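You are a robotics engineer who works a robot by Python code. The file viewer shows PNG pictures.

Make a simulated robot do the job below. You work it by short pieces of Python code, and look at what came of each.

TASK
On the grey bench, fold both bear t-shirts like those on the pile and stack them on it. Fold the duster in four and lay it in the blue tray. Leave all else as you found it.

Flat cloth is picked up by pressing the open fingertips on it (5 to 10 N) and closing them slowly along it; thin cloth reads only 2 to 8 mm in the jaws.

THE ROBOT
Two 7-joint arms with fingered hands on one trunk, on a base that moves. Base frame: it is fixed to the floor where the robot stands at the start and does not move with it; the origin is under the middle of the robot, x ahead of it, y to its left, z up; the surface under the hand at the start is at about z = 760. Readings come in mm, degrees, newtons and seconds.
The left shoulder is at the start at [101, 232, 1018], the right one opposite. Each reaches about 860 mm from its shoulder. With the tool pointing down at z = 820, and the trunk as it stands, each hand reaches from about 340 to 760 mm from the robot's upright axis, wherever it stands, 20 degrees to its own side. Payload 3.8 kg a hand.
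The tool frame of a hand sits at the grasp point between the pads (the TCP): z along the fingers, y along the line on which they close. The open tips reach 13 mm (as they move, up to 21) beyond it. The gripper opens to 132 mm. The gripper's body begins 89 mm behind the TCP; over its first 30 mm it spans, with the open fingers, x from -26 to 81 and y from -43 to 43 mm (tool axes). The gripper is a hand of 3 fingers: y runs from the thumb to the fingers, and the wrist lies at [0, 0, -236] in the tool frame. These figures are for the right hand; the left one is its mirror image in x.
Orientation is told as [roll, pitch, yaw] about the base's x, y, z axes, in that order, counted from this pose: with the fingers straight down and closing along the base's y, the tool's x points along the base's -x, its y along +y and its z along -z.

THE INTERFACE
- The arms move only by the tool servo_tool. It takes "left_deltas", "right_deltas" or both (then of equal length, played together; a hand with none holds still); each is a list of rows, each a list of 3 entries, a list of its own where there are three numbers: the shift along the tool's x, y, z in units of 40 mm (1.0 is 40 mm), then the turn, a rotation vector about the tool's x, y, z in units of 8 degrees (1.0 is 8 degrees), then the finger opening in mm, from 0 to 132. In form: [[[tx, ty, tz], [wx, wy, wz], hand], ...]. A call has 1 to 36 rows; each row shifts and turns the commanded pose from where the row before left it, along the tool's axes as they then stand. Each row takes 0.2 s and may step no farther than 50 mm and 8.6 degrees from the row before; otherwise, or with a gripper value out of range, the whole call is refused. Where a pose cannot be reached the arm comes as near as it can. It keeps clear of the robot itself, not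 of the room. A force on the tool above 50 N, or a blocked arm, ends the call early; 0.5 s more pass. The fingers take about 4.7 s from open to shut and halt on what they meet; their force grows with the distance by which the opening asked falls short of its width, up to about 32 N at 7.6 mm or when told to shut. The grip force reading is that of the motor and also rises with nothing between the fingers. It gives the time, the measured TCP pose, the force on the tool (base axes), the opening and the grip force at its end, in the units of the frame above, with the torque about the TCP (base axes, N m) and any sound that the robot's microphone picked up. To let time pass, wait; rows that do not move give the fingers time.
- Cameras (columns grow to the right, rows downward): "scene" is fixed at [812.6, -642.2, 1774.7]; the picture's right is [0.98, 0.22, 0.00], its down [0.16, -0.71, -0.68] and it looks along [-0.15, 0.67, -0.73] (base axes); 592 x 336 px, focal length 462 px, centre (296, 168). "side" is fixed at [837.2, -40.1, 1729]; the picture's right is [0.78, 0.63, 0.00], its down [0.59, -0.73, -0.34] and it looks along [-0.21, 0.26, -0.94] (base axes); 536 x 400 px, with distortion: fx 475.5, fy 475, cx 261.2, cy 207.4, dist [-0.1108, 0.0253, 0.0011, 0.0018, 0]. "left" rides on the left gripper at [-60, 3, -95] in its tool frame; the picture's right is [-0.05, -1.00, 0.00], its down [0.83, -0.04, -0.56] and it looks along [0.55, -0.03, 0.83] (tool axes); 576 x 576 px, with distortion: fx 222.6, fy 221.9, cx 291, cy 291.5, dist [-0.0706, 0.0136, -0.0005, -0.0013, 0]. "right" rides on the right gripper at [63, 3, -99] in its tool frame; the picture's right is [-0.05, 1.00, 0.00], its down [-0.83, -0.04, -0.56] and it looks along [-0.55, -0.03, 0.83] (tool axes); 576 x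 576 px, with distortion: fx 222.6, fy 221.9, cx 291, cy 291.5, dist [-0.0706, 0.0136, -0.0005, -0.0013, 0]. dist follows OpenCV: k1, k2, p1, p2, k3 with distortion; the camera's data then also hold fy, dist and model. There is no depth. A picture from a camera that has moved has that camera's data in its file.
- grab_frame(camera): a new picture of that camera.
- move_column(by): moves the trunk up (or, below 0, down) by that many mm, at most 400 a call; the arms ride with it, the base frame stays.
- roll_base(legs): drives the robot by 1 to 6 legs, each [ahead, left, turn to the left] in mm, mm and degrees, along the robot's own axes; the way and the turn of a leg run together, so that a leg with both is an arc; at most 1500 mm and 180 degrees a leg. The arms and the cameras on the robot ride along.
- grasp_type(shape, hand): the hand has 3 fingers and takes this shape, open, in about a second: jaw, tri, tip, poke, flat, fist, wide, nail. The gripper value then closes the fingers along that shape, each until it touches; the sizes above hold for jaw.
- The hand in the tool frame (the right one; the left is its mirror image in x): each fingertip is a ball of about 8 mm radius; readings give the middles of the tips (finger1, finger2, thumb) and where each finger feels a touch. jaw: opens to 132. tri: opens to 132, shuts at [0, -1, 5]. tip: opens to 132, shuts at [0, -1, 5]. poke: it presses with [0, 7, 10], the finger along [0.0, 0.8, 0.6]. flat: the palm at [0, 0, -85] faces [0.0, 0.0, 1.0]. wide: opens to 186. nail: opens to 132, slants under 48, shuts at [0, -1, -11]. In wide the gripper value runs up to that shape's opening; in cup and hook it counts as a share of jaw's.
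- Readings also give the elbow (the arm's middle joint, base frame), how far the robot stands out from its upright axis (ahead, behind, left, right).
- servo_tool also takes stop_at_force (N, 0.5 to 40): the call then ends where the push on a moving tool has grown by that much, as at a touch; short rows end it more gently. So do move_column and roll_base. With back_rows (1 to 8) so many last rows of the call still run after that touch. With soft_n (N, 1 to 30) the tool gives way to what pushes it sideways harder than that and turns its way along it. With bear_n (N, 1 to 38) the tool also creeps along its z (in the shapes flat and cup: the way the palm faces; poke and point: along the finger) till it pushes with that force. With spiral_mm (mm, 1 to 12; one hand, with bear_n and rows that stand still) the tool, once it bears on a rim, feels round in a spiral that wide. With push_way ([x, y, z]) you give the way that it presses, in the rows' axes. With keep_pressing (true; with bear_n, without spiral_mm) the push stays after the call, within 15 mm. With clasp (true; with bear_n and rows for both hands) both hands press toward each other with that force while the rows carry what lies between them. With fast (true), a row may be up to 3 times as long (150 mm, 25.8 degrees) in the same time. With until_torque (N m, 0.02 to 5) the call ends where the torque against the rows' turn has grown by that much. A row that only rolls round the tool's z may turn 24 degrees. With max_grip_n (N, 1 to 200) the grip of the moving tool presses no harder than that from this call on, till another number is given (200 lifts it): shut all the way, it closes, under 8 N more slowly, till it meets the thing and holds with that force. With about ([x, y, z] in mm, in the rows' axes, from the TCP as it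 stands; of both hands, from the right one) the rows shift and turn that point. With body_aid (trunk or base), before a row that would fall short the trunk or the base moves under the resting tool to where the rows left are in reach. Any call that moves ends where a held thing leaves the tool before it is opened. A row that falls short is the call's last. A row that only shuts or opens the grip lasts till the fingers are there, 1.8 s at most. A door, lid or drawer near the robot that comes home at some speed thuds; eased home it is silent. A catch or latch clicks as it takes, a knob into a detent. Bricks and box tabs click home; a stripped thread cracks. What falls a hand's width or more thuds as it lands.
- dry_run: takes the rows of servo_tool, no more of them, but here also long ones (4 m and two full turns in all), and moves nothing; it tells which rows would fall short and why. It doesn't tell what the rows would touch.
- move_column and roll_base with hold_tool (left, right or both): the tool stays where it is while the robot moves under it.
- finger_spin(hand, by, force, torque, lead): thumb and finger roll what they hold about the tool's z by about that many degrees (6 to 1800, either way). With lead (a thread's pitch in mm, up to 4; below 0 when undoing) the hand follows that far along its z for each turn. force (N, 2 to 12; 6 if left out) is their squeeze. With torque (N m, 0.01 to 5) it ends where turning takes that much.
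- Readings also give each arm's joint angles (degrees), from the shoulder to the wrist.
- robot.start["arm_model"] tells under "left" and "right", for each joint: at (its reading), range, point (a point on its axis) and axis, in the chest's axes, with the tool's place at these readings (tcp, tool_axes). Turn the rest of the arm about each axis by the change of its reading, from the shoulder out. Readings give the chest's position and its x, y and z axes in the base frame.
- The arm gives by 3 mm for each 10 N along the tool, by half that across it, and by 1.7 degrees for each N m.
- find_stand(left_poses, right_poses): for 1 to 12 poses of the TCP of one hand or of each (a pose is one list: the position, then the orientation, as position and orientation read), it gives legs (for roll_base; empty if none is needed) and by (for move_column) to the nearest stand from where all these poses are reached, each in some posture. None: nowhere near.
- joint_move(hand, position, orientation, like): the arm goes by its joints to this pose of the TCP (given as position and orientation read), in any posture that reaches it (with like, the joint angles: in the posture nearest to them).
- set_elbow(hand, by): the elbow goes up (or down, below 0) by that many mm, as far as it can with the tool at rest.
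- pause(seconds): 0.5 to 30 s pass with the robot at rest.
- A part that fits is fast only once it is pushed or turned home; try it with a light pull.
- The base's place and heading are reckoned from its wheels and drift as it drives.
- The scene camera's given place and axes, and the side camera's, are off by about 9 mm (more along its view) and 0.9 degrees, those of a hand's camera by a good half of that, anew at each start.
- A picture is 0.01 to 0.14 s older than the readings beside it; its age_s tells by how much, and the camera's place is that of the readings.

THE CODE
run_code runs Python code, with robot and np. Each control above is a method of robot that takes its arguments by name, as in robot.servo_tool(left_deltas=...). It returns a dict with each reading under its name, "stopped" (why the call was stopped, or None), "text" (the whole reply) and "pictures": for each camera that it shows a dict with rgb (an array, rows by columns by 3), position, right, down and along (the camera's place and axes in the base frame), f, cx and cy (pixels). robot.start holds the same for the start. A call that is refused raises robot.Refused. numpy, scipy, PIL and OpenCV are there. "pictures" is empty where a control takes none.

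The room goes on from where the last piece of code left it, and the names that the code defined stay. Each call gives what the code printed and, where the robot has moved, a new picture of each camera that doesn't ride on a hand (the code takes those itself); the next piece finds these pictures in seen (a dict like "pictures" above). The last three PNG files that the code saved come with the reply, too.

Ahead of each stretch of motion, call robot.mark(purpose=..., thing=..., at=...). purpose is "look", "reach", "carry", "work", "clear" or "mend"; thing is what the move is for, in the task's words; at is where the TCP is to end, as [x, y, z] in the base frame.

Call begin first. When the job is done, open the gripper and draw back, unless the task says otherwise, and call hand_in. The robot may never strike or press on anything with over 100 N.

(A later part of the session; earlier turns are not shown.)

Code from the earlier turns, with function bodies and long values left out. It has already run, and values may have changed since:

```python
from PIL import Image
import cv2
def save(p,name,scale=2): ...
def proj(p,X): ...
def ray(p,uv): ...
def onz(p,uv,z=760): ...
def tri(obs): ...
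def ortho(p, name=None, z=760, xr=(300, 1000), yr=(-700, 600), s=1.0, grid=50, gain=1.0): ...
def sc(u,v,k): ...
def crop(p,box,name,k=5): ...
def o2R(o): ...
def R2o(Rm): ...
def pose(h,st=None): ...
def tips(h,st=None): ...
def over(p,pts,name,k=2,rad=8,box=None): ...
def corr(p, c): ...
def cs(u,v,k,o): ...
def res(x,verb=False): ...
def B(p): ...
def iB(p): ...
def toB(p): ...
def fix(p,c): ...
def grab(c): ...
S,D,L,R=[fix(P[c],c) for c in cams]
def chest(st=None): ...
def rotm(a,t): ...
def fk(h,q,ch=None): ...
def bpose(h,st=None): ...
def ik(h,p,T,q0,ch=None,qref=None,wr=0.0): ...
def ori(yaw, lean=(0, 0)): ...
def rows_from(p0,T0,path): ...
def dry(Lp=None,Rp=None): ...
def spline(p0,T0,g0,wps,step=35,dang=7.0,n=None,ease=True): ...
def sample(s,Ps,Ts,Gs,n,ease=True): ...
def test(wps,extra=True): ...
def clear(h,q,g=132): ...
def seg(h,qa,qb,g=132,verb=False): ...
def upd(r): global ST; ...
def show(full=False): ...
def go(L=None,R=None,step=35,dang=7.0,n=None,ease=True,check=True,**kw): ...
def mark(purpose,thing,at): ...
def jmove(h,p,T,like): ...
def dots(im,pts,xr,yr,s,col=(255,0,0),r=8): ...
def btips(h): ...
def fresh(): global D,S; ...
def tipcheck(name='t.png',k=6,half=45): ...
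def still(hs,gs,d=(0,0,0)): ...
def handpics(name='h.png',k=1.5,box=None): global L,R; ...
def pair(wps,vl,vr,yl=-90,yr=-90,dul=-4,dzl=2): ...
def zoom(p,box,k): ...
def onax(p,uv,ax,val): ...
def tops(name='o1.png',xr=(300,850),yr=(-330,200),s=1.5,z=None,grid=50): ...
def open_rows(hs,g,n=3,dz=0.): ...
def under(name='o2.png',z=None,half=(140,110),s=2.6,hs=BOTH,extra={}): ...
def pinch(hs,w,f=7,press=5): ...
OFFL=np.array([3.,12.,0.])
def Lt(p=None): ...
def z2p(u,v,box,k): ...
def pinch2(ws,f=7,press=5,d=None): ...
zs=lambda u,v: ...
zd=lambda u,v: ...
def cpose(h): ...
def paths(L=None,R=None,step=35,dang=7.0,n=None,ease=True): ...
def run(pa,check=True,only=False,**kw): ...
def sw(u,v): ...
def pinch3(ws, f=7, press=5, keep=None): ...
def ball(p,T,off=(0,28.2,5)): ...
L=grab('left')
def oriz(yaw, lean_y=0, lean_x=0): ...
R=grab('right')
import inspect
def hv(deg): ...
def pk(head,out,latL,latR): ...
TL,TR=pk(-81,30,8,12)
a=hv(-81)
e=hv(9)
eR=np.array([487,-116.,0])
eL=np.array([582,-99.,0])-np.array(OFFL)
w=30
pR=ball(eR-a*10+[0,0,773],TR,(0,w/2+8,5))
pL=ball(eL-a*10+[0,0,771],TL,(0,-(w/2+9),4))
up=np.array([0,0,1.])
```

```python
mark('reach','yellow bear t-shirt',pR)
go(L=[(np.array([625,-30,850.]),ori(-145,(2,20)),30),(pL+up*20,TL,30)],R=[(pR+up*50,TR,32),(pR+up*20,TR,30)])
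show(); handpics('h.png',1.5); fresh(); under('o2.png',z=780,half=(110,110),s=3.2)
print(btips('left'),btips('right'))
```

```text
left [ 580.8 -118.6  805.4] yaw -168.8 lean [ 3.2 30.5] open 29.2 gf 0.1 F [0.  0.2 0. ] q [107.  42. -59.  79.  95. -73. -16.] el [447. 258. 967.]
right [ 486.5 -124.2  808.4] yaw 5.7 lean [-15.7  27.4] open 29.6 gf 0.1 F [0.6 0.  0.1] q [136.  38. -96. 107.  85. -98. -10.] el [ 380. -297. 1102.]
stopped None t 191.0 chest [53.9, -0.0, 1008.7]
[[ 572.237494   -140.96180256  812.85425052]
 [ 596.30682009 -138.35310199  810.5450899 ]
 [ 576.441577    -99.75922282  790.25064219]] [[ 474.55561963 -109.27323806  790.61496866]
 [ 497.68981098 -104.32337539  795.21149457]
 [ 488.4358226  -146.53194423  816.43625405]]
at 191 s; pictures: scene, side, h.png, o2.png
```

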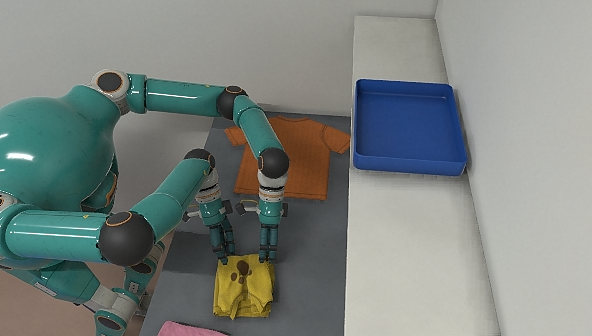

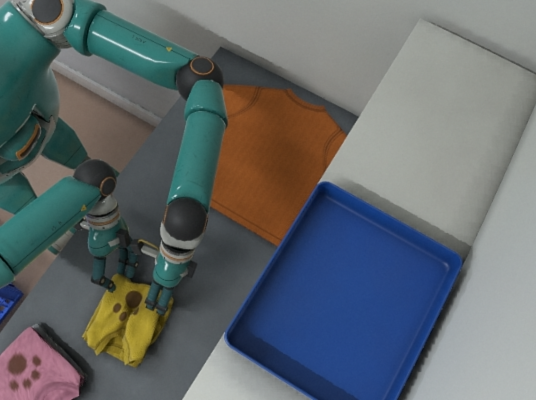

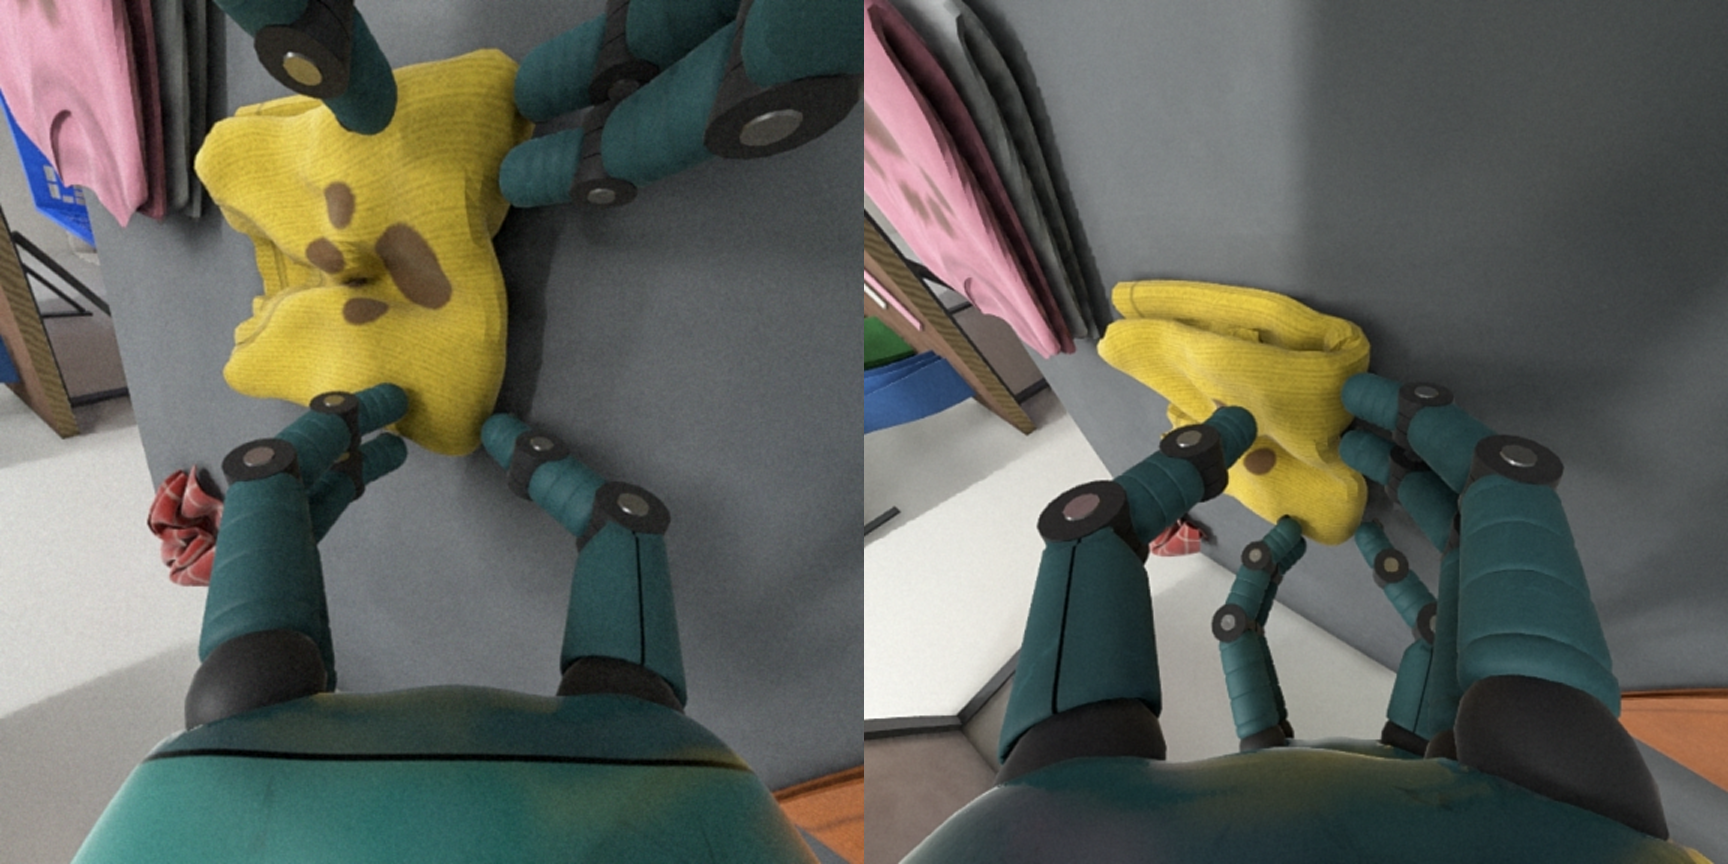

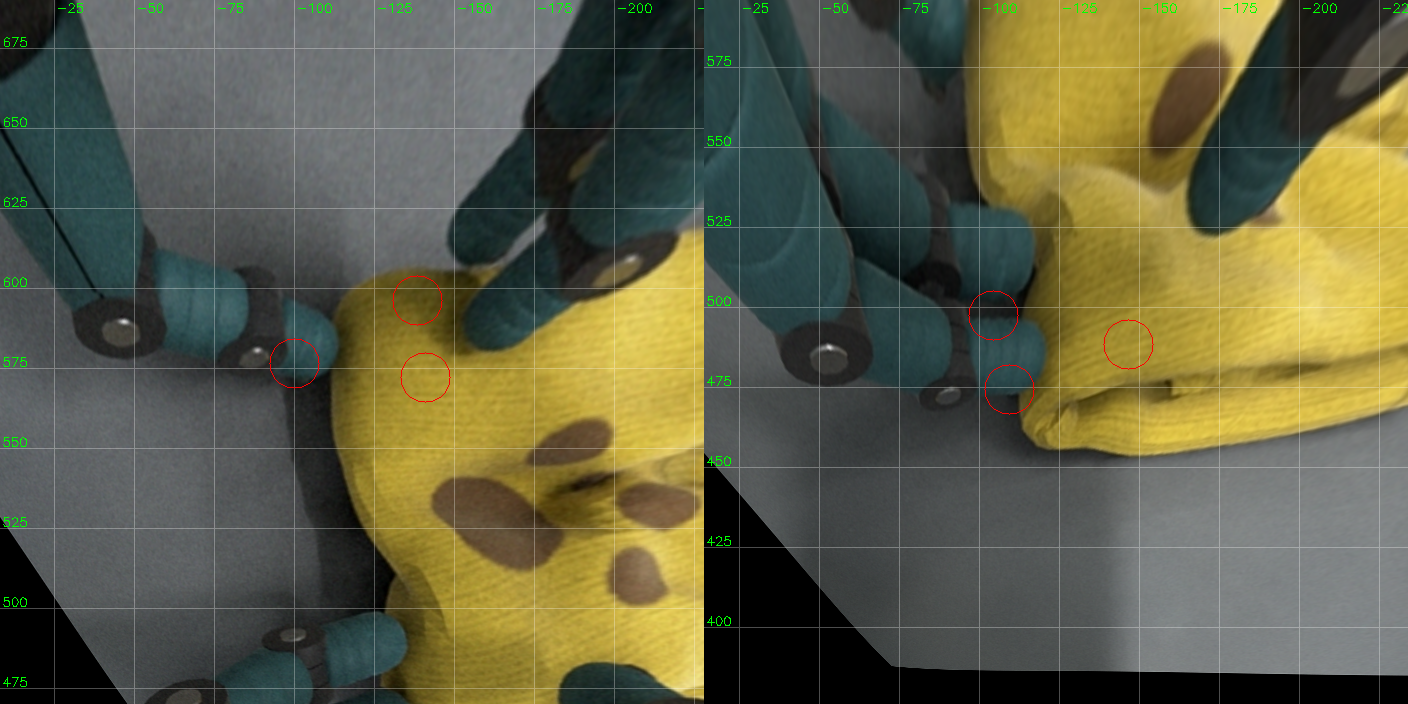

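```python
eL=eL-e*3
def scoop(e0,T,side,z,ws,ds):
    out=[]
    for w_,d in zip(ws,ds):
        wg=max(w_,5)
        off=(0,wg/2+8,5) if side=='f' else (0,-(wg/2+9),4)
        out.append((ball(e0+a*d+[0,0,z],T,off),T,w_))
    return out
ws=[30,30,30,30,30,27,23,19,15,12,0,0]; ds=[-10,-10,-9,-5,-1,2,6,9,11,13,16,16]
zs=[14,7,1,0,0,0,0,0,0,0,0,0]
PL=[(p+up*dz,T,g) for (p,T,g),dz in zip(scoop(eL,TL,'t',771.5,ws,ds),zs)]
PR=[(p+up*dz,T,g) for (p,T,g),dz in zip(scoop(eR,TR,'f',773.5,ws,ds),zs)]
run({'left':PL,'right':PR})
show(); handpics('h.png',1.5); fresh(); print(btips('left'),btips('right'))
```

```text
left [ 580.9 -134.7  783.6] yaw -168.8 lean [ 3.2 31.2] open 11.8 gf 31.7 F [0.1 1.4 4.6] q [105.  39. -59.  77.  93. -70. -17.] el [446. 245. 953.]
right [ 488.8 -137.8  783.5] yaw 5.4 lean [-16.1  27.3] open 14.0 gf 32.3 F [ 0.4 -0.1  2. ] q [133.  39. -98. 108.  81. -96.  -9.] el [ 382. -307. 1087.]
stopped None t 193.8 chest [53.5, 0.1, 1008.8]
[[ 570.00590419 -147.03638183  787.47373958]
 [ 593.87157214 -143.49241618  784.47871029]
 [ 579.30696914 -129.2035236   778.63748709]] [[ 477.46022881 -132.44916858  773.76496995]
 [ 500.41915902 -128.18567387  778.41794069]
 [ 490.08405221 -145.80967571  786.49940878]]
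at 194 s; pictures: scene, side, h.png
```

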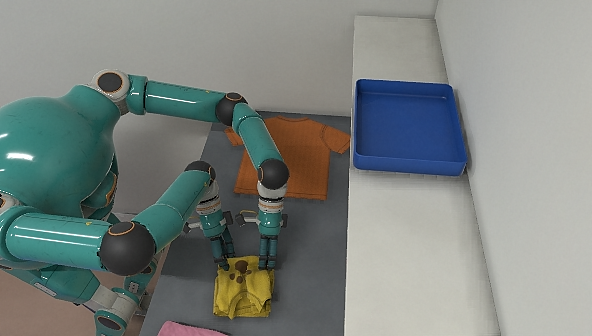

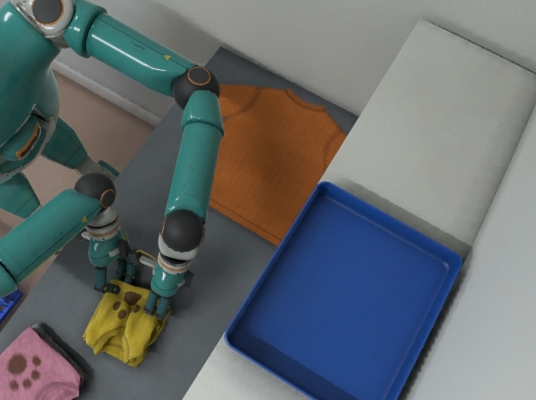

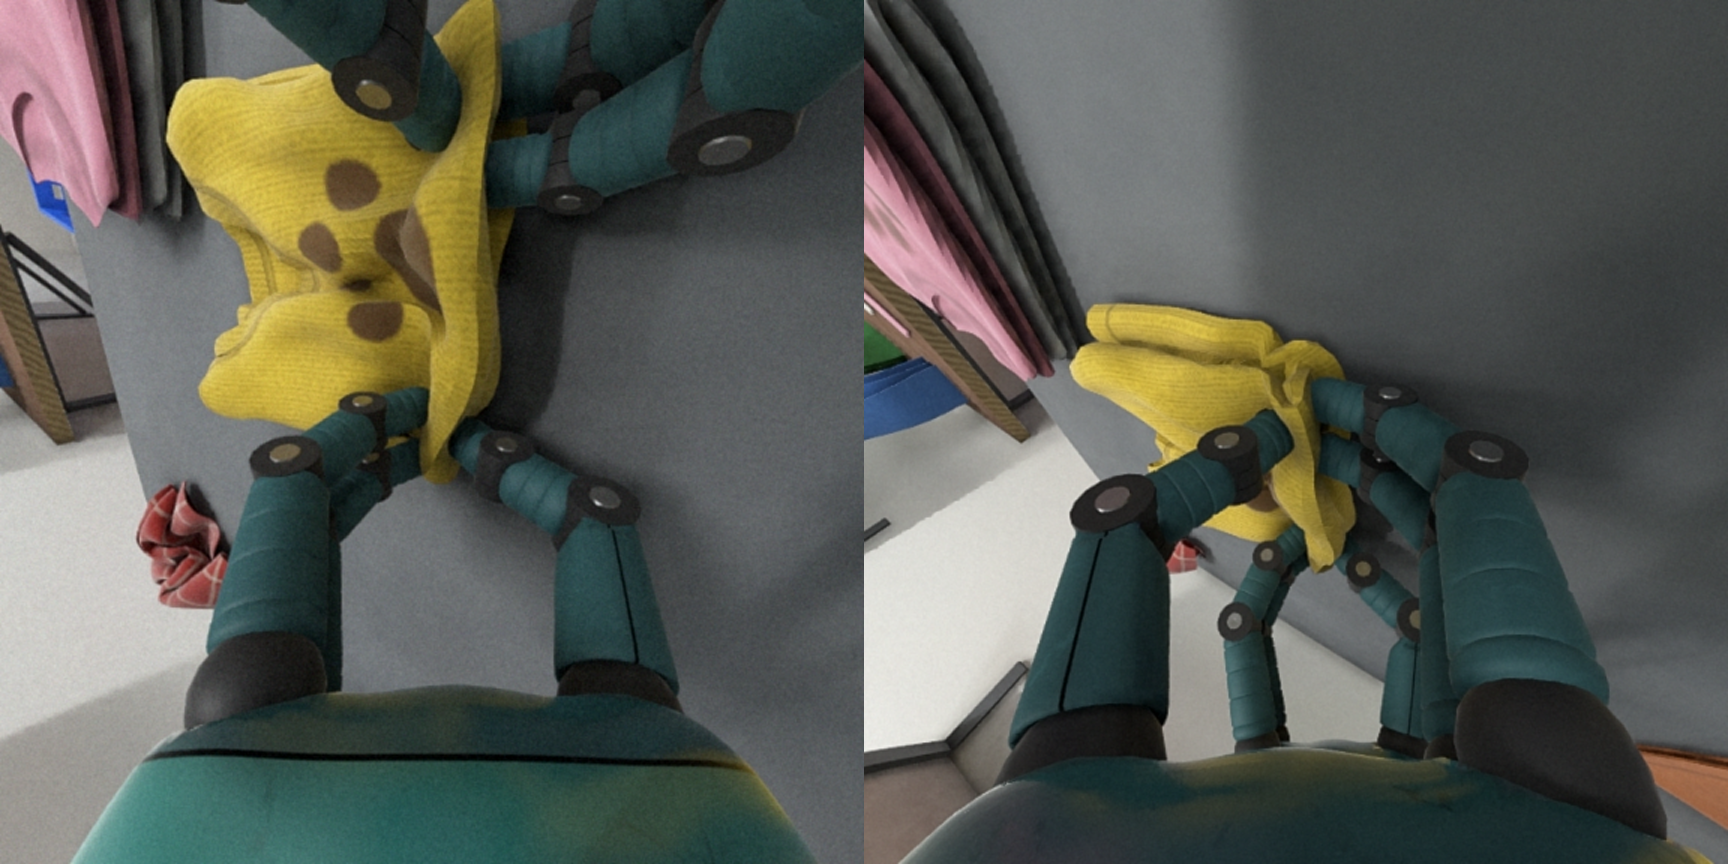

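```python
def pair(c,head,sp,out,ll,lr,g=0):
    TL_,TR_=pk(head,out,ll,lr); e_=hv(head+90); c=np.array(c,float)
    return (c+e_*sp/2-np.array(OFFL),TL_,g),(c-e_*sp/2,TR_,g)
mark('carry','yellow bear t-shirt',(388,-373,815))
W=[pair((538,-145,840),-81,100,28,8,12),pair((538,-185,925),-74,103,26,10,10),pair((535,-270,985),-44,103,25,15,5),pair((532,-375,985),-11,103,28,25,0)]
go(L=[w_[0] for w_ in W],R=[w_[1] for w_ in W],step=25,dang=5)
show(); handpics('h.png',1.5); fresh()
```

```text
left [ 538.5 -338.   983.3] yaw -94.1 lean [-21.9  28.9] open 7.8 gf 14.8 F [-0.3 -0.6 -0.4] q [139.  13. -68.  59.  78. -71.  76.] el [ 399.   63. 1101.]
right [ 523.  -425.8  983.7] yaw 78.9 lean [-27.6   5.1] open 10.8 gf 31.8 F [0.6 0.6 0. ] q [ 138.   99.  -84.  107.   92.  -81. -137.] el [ 156. -539. 1119.]
stopped None t 198.7 chest [53.9, 0.1, 1008.6]
at 200 s; pictures: scene, side, h.png
```

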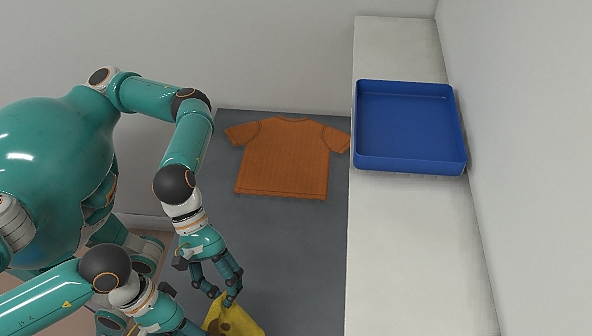

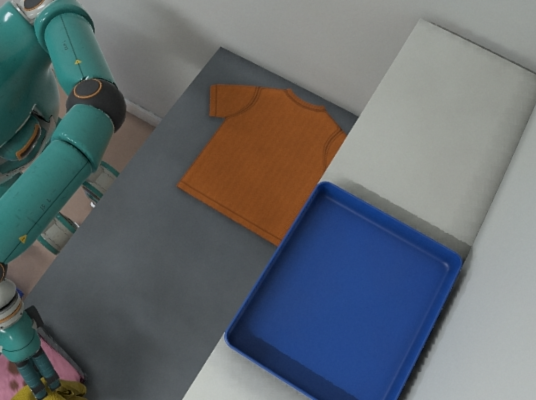

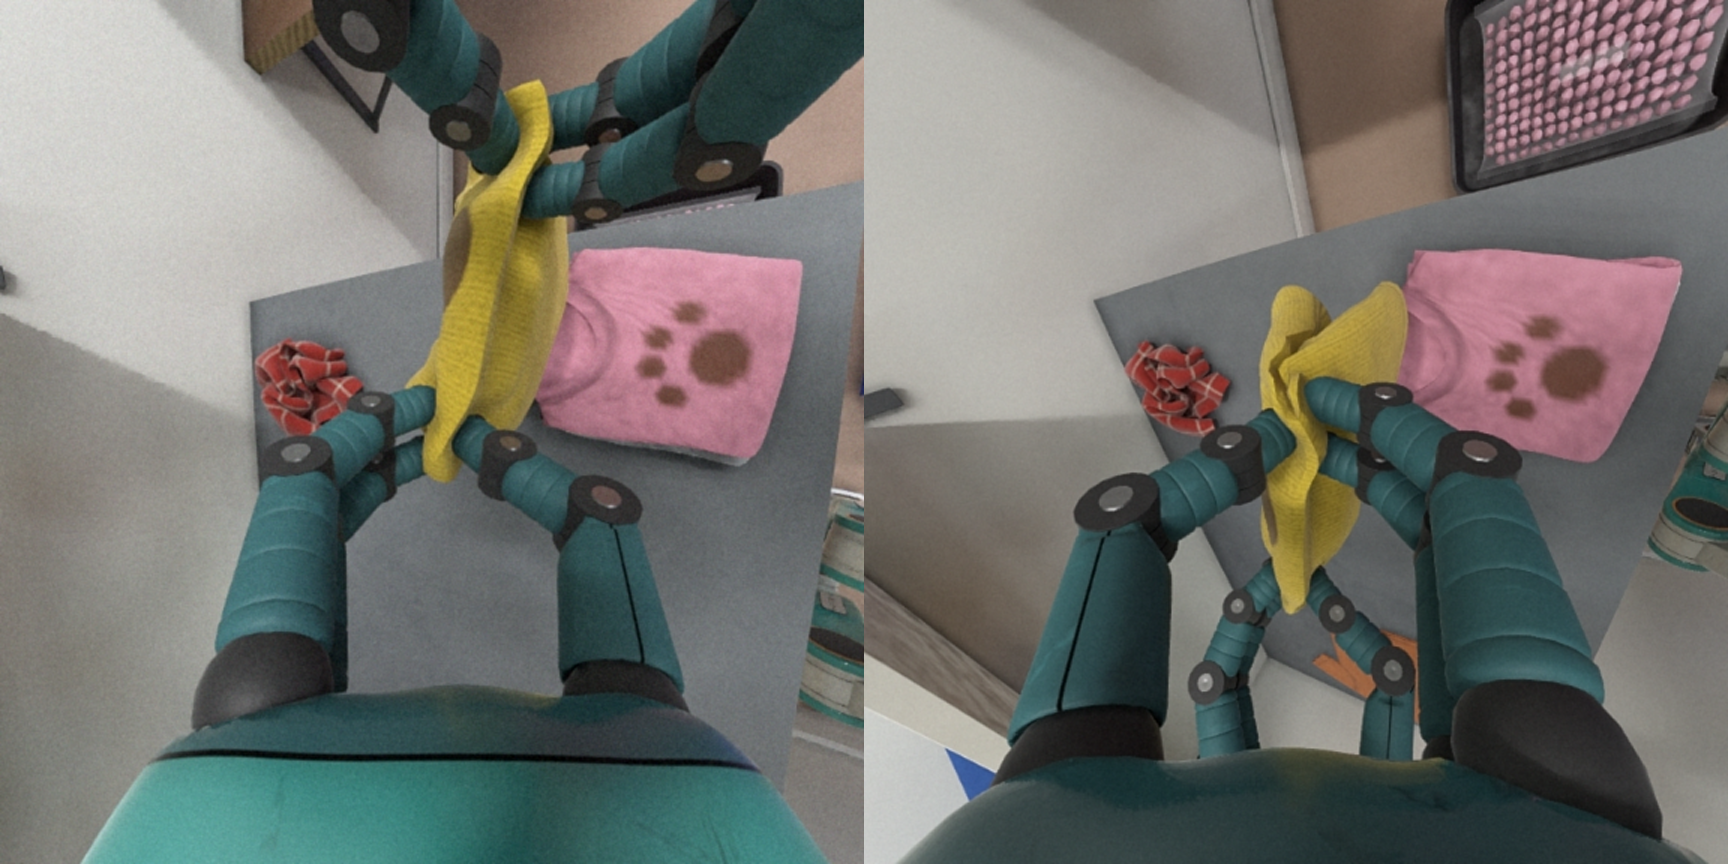

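```python
Lh,Rh=L,R
import copy
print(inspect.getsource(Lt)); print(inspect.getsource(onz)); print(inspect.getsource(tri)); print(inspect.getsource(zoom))
for z in (810,830,850): print(z,'hem',onz(R,352,190,z).round(),'sh',onz(R,284,193,z).round())
LT=Lt()
Image.fromarray(np.hstack([ortho(LT,None,z=795,xr=(330,640),yr=(-520,-250),s=3,grid=25),ortho(R,None,z=795,xr=(330,640),yr=(-520,-250),s=3,grid=25)])).save('o1.png')
Image.fromarray(np.hstack([ortho(LT,None,z=780,xr=(700,1000),yr=(-520,-220),s=3,grid=25),ortho(R,None,z=780,xr=(700,1000),yr=(-520,-220),s=3,grid=25)])).save('o2.png')
Image.fromarray(np.hstack([cv2.resize(np.asarray(S['rgb']).astype(np.uint8)[236:336,130:330],None,fx=5,fy=5,interpolation=cv2.INTER_CUBIC),cv2.resize(np.asarray(D['rgb']).astype(np.uint8)[300:400,0:150],None,fx=5,fy=5,interpolation=cv2.INTER_CUBIC)])).save('sd.png')
```

```text
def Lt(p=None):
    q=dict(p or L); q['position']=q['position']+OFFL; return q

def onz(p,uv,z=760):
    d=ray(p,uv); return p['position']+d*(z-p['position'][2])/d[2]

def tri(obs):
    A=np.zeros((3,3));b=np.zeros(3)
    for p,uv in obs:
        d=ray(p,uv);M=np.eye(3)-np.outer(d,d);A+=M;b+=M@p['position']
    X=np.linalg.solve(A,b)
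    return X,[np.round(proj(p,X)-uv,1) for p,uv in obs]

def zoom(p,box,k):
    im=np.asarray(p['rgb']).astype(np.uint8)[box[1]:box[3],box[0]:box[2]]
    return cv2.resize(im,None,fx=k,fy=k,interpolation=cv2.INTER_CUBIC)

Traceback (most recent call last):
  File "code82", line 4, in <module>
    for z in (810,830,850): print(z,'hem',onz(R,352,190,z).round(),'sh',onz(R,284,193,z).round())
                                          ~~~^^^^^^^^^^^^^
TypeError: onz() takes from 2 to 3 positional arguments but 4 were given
at 200 s; pictures: none, as the robot has not moved
```

```python
for z in (810,830,850): print(z,'hem',onz(R,(352,190),z).round(),'sh',onz(R,(284,193),z).round())
LT=Lt()
Image.fromarray(np.hstack([ortho(LT,None,z=795,xr=(330,640),yr=(-520,-250),s=3,grid=25),ortho(R,None,z=795,xr=(330,640),yr=(-520,-250),s=3,grid=25)])).save('o1.png')
Image.fromarray(np.hstack([ortho(LT,None,z=780,xr=(700,1000),yr=(-520,-220),s=3,grid=25),ortho(R,None,z=780,xr=(700,1000),yr=(-520,-220),s=3,grid=25)])).save('o2.png')
Image.fromarray(np.hstack([cv2.resize(np.asarray(S['rgb']).astype(np.uint8)[236:336,130:330],None,fx=5,fy=5,interpolation=cv2.INTER_CUBIC),cv2.resize(np.asarray(D['rgb']).astype(np.uint8)[300:400,0:150],None,fx=5,fy=5,interpolation=cv2.INTER_CUBIC)])).save('sd.png')
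```

```text
810 hem [ 534. -449.  810.] sh [ 620. -459.  810.]
830 hem [ 528. -452.  830.] sh [ 608. -460.  830.]
850 hem [ 523. -454.  850.] sh [ 595. -462.  850.]
at 200 s; pictures: o1.png, o2.png, sd.png
```

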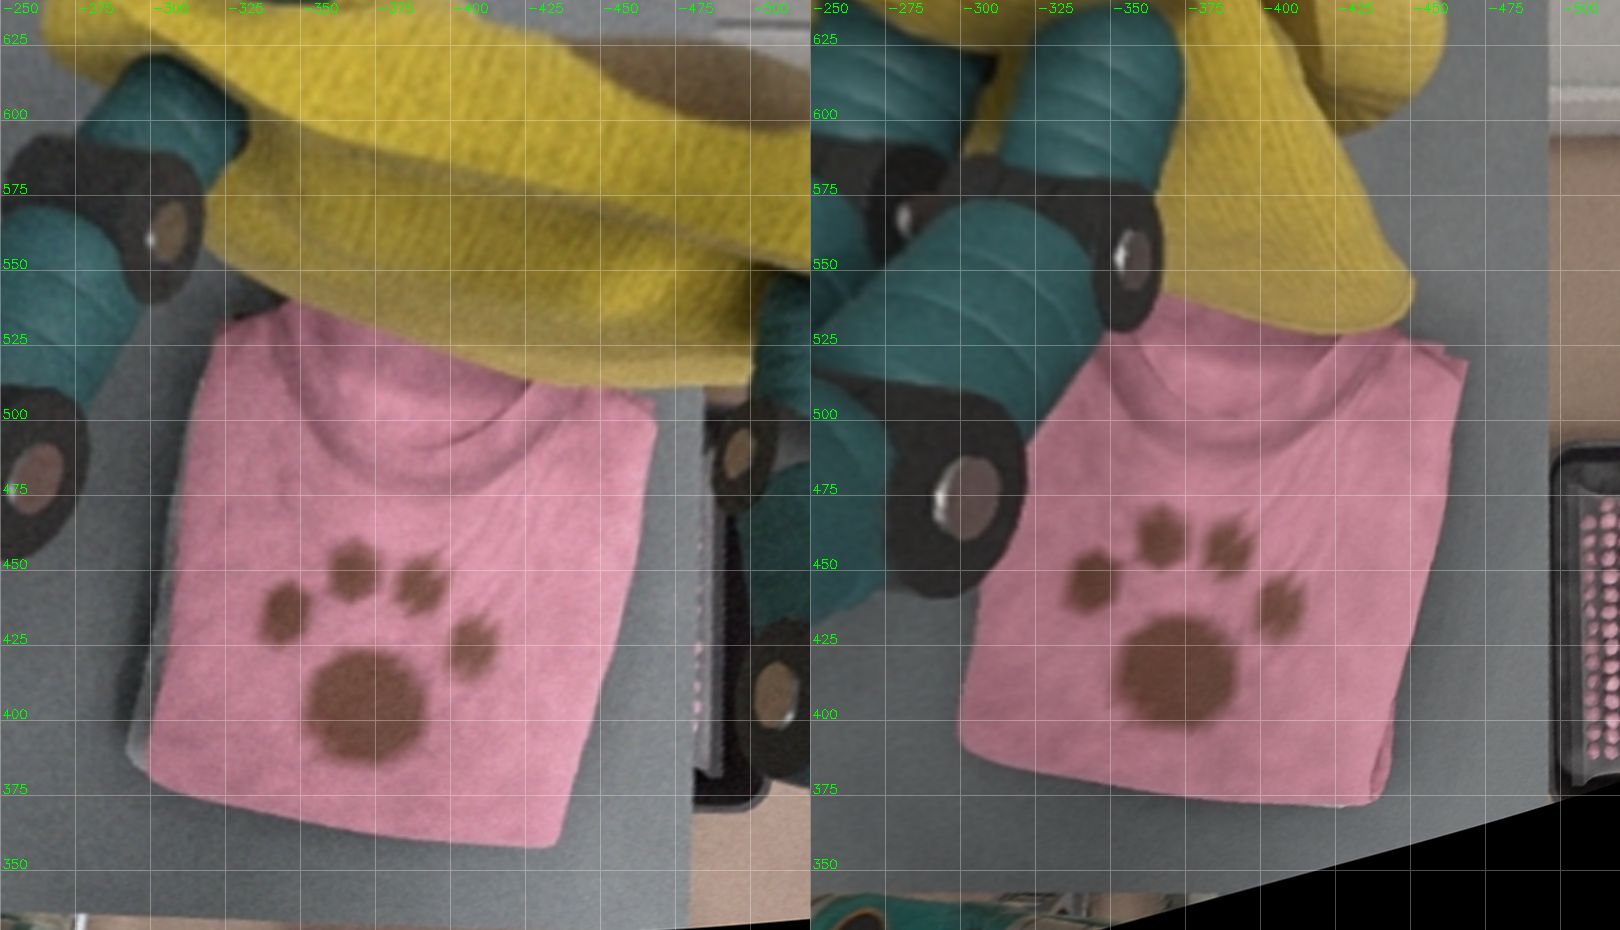

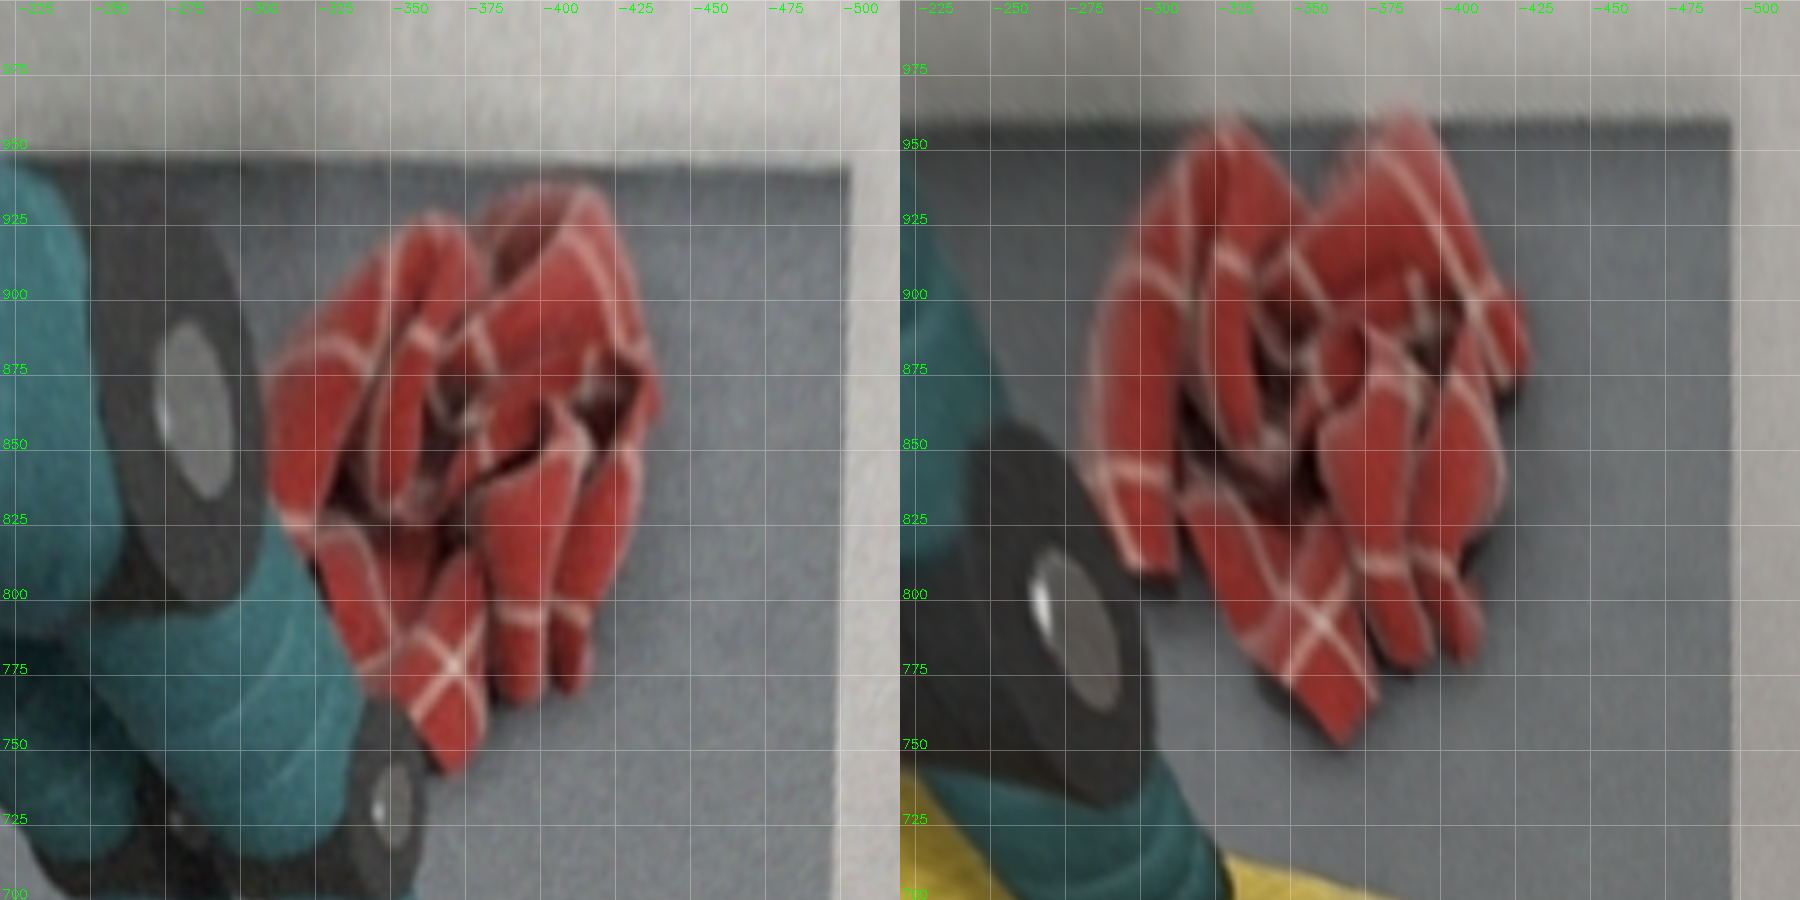

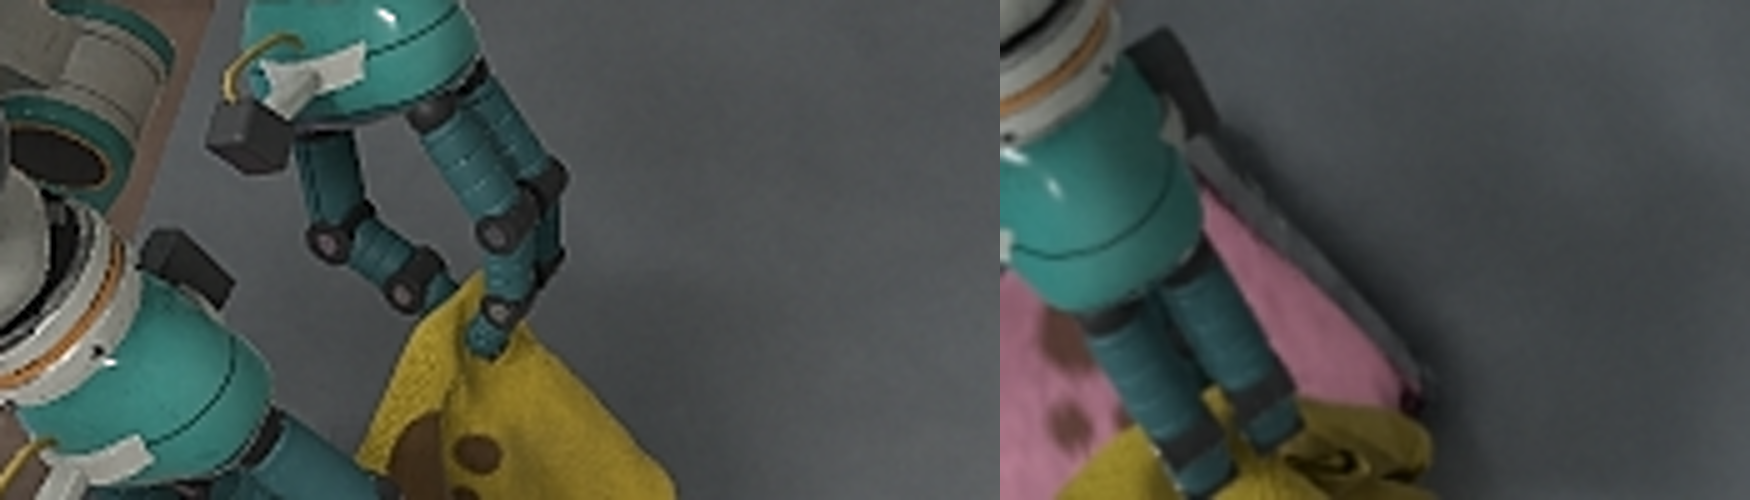

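```python
W=[pair((537,-390,957),-8,103,28,25,0),pair((512,-387,938),-8,103,29,24,0),pair((465,-382,913),-8,103,32,21,2),pair((420,-376,866),-8,103,35,18,4),pair((393,-373,820),-8,103,38,15,5)]
go(L=[w_[0] for w_ in W],R=[w_[1] for w_ in W],step=16,dang=5)
show(); handpics('h.png',1.5); fresh(); print(btips('left'),btips('right'))
tops('o1.png',xr=(320,620),yr=(-500,-200),s=2.6,z=810)
```

```text
left [ 398.  -332.1  819.5] yaw -92.3 lean [-34.8  19. ] open 7.9 gf 14.3 F [ 0.1 -0.   1. ] q [135.   2. -85.  86.  56. -81. 118.] el [ 378.   15. 1053.]
right [ 385.  -423.3  820.3] yaw 80.1 lean [-38.2   0. ] open 10.7 gf 32.3 F [ 1.2 -0.7  2.5] q [ 142.  135. -119.  144.   64.  -51. -132.] el [ -30. -549. 1044.]
stopped None t 203.9 chest [53.7, 0.2, 1009.2]
[[ 405.75668813 -345.95699838  823.9333807 ]
 [ 409.74062955 -322.41919998  819.0507321 ]
 [ 391.95153396 -332.50188185  811.91017159]] [[ 379.05373859 -434.77884551  810.65311131]
 [ 380.53820698 -409.98805394  812.8148252 ]
 [ 390.59187294 -424.59193695  823.39784943]]
at 205 s; pictures: scene, side, h.png, o1.png
```

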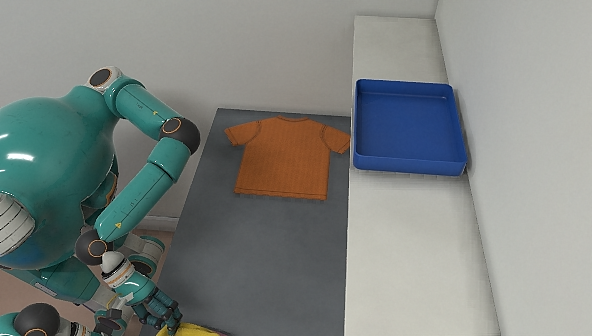

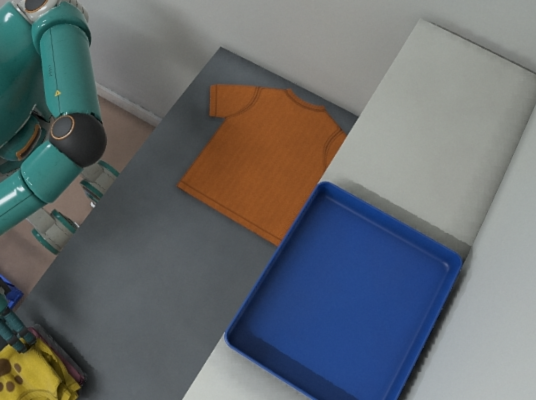

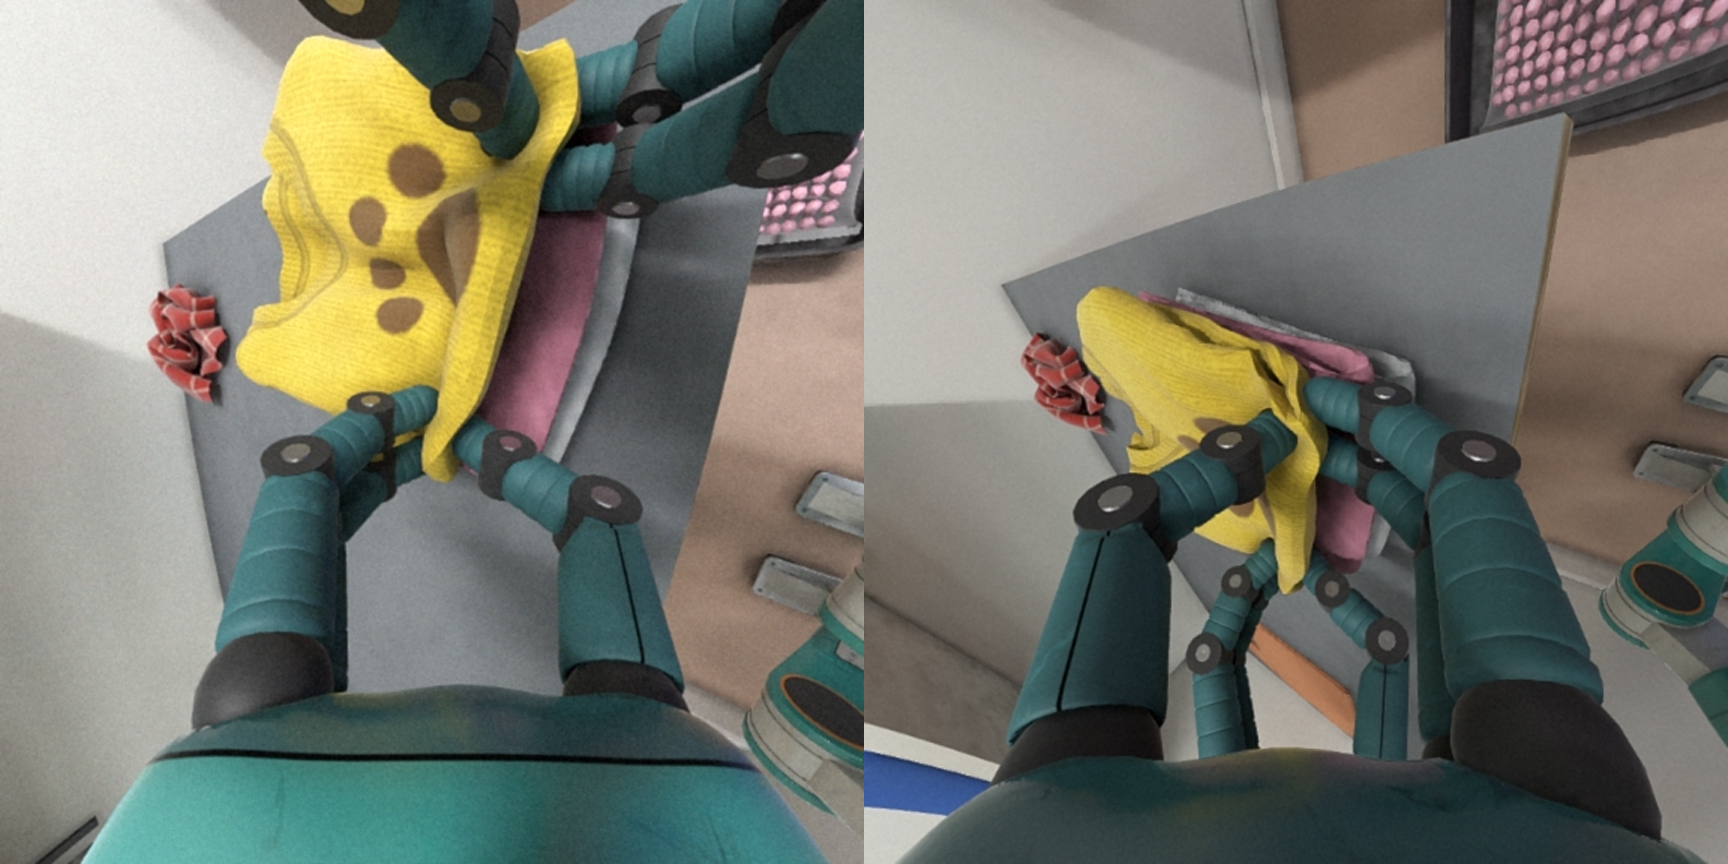

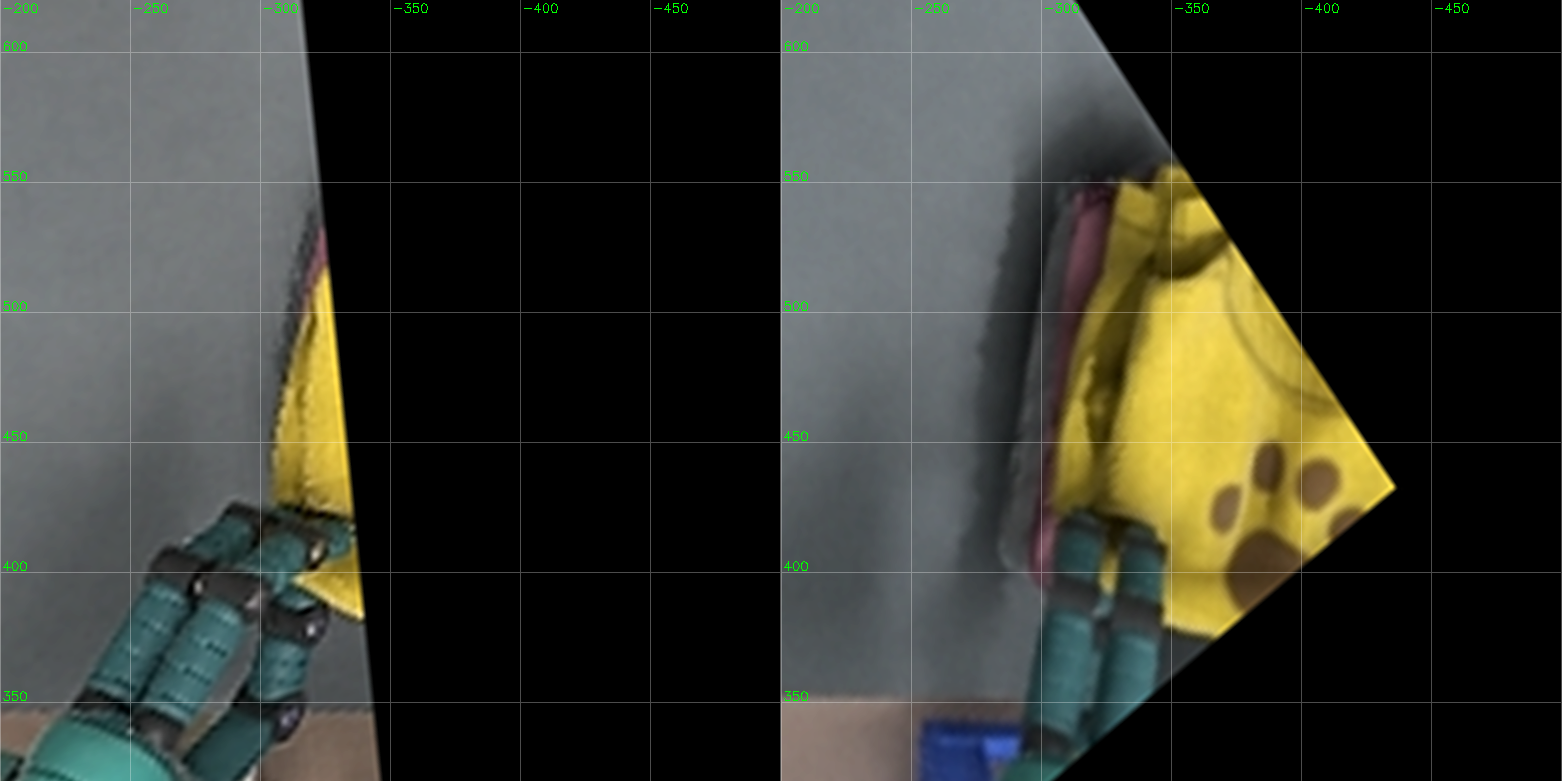

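```python
mark('clear','yellow bear t-shirt',(350,-420,880))
W=[pair((393,-373,822),-8,103,38,15,5,16),pair((391,-373,823),-8,103,37,15,5,22),pair((386,-372,824),-8,103,35,15,5,26),pair((378,-371,824),-8,103,32,15,5,26),pair((368,-370,825),-8,103,29,15,5,26),pair((359,-368,829),-8,103,26,15,5,26),pair((354,-367,842),-8,106,23,16,5,26),pair((358,-365,866),-8,112,20,18,5,26),pair((370,-360,890),-8,124,17,20,5,26)]
run({'left':[w_[0] for w_ in W],'right':[w_[1] for w_ in W]})
show(); handpics('h.png',1.5); fresh()
tops('o1.png',xr=(320,620),yr=(-500,-200),s=2.6,z=815)
```

```text
left [ 376.  -311.2  891.1] yaw -94.8 lean [-13.5  21.8] open 25.8 gf 0.0 F [-0.1  0.2  0.3] q [132.  11. -68.  87.  76. -81. 105.] el [ 406.   61. 1067.]
right [ 361.5 -421.7  891.6] yaw 81.1 lean [-17.1  -2.5] open 25.4 gf 0.0 F [ 0.2 -0.4 -0.1] q [ 150.  124. -103.  132.   99.  -81. -141.] el [  25. -559. 1071.]
stopped None t 207.2 chest [53.5, 0.0, 1011.6]
at 207 s; pictures: scene, side, h.png, o1.png
```

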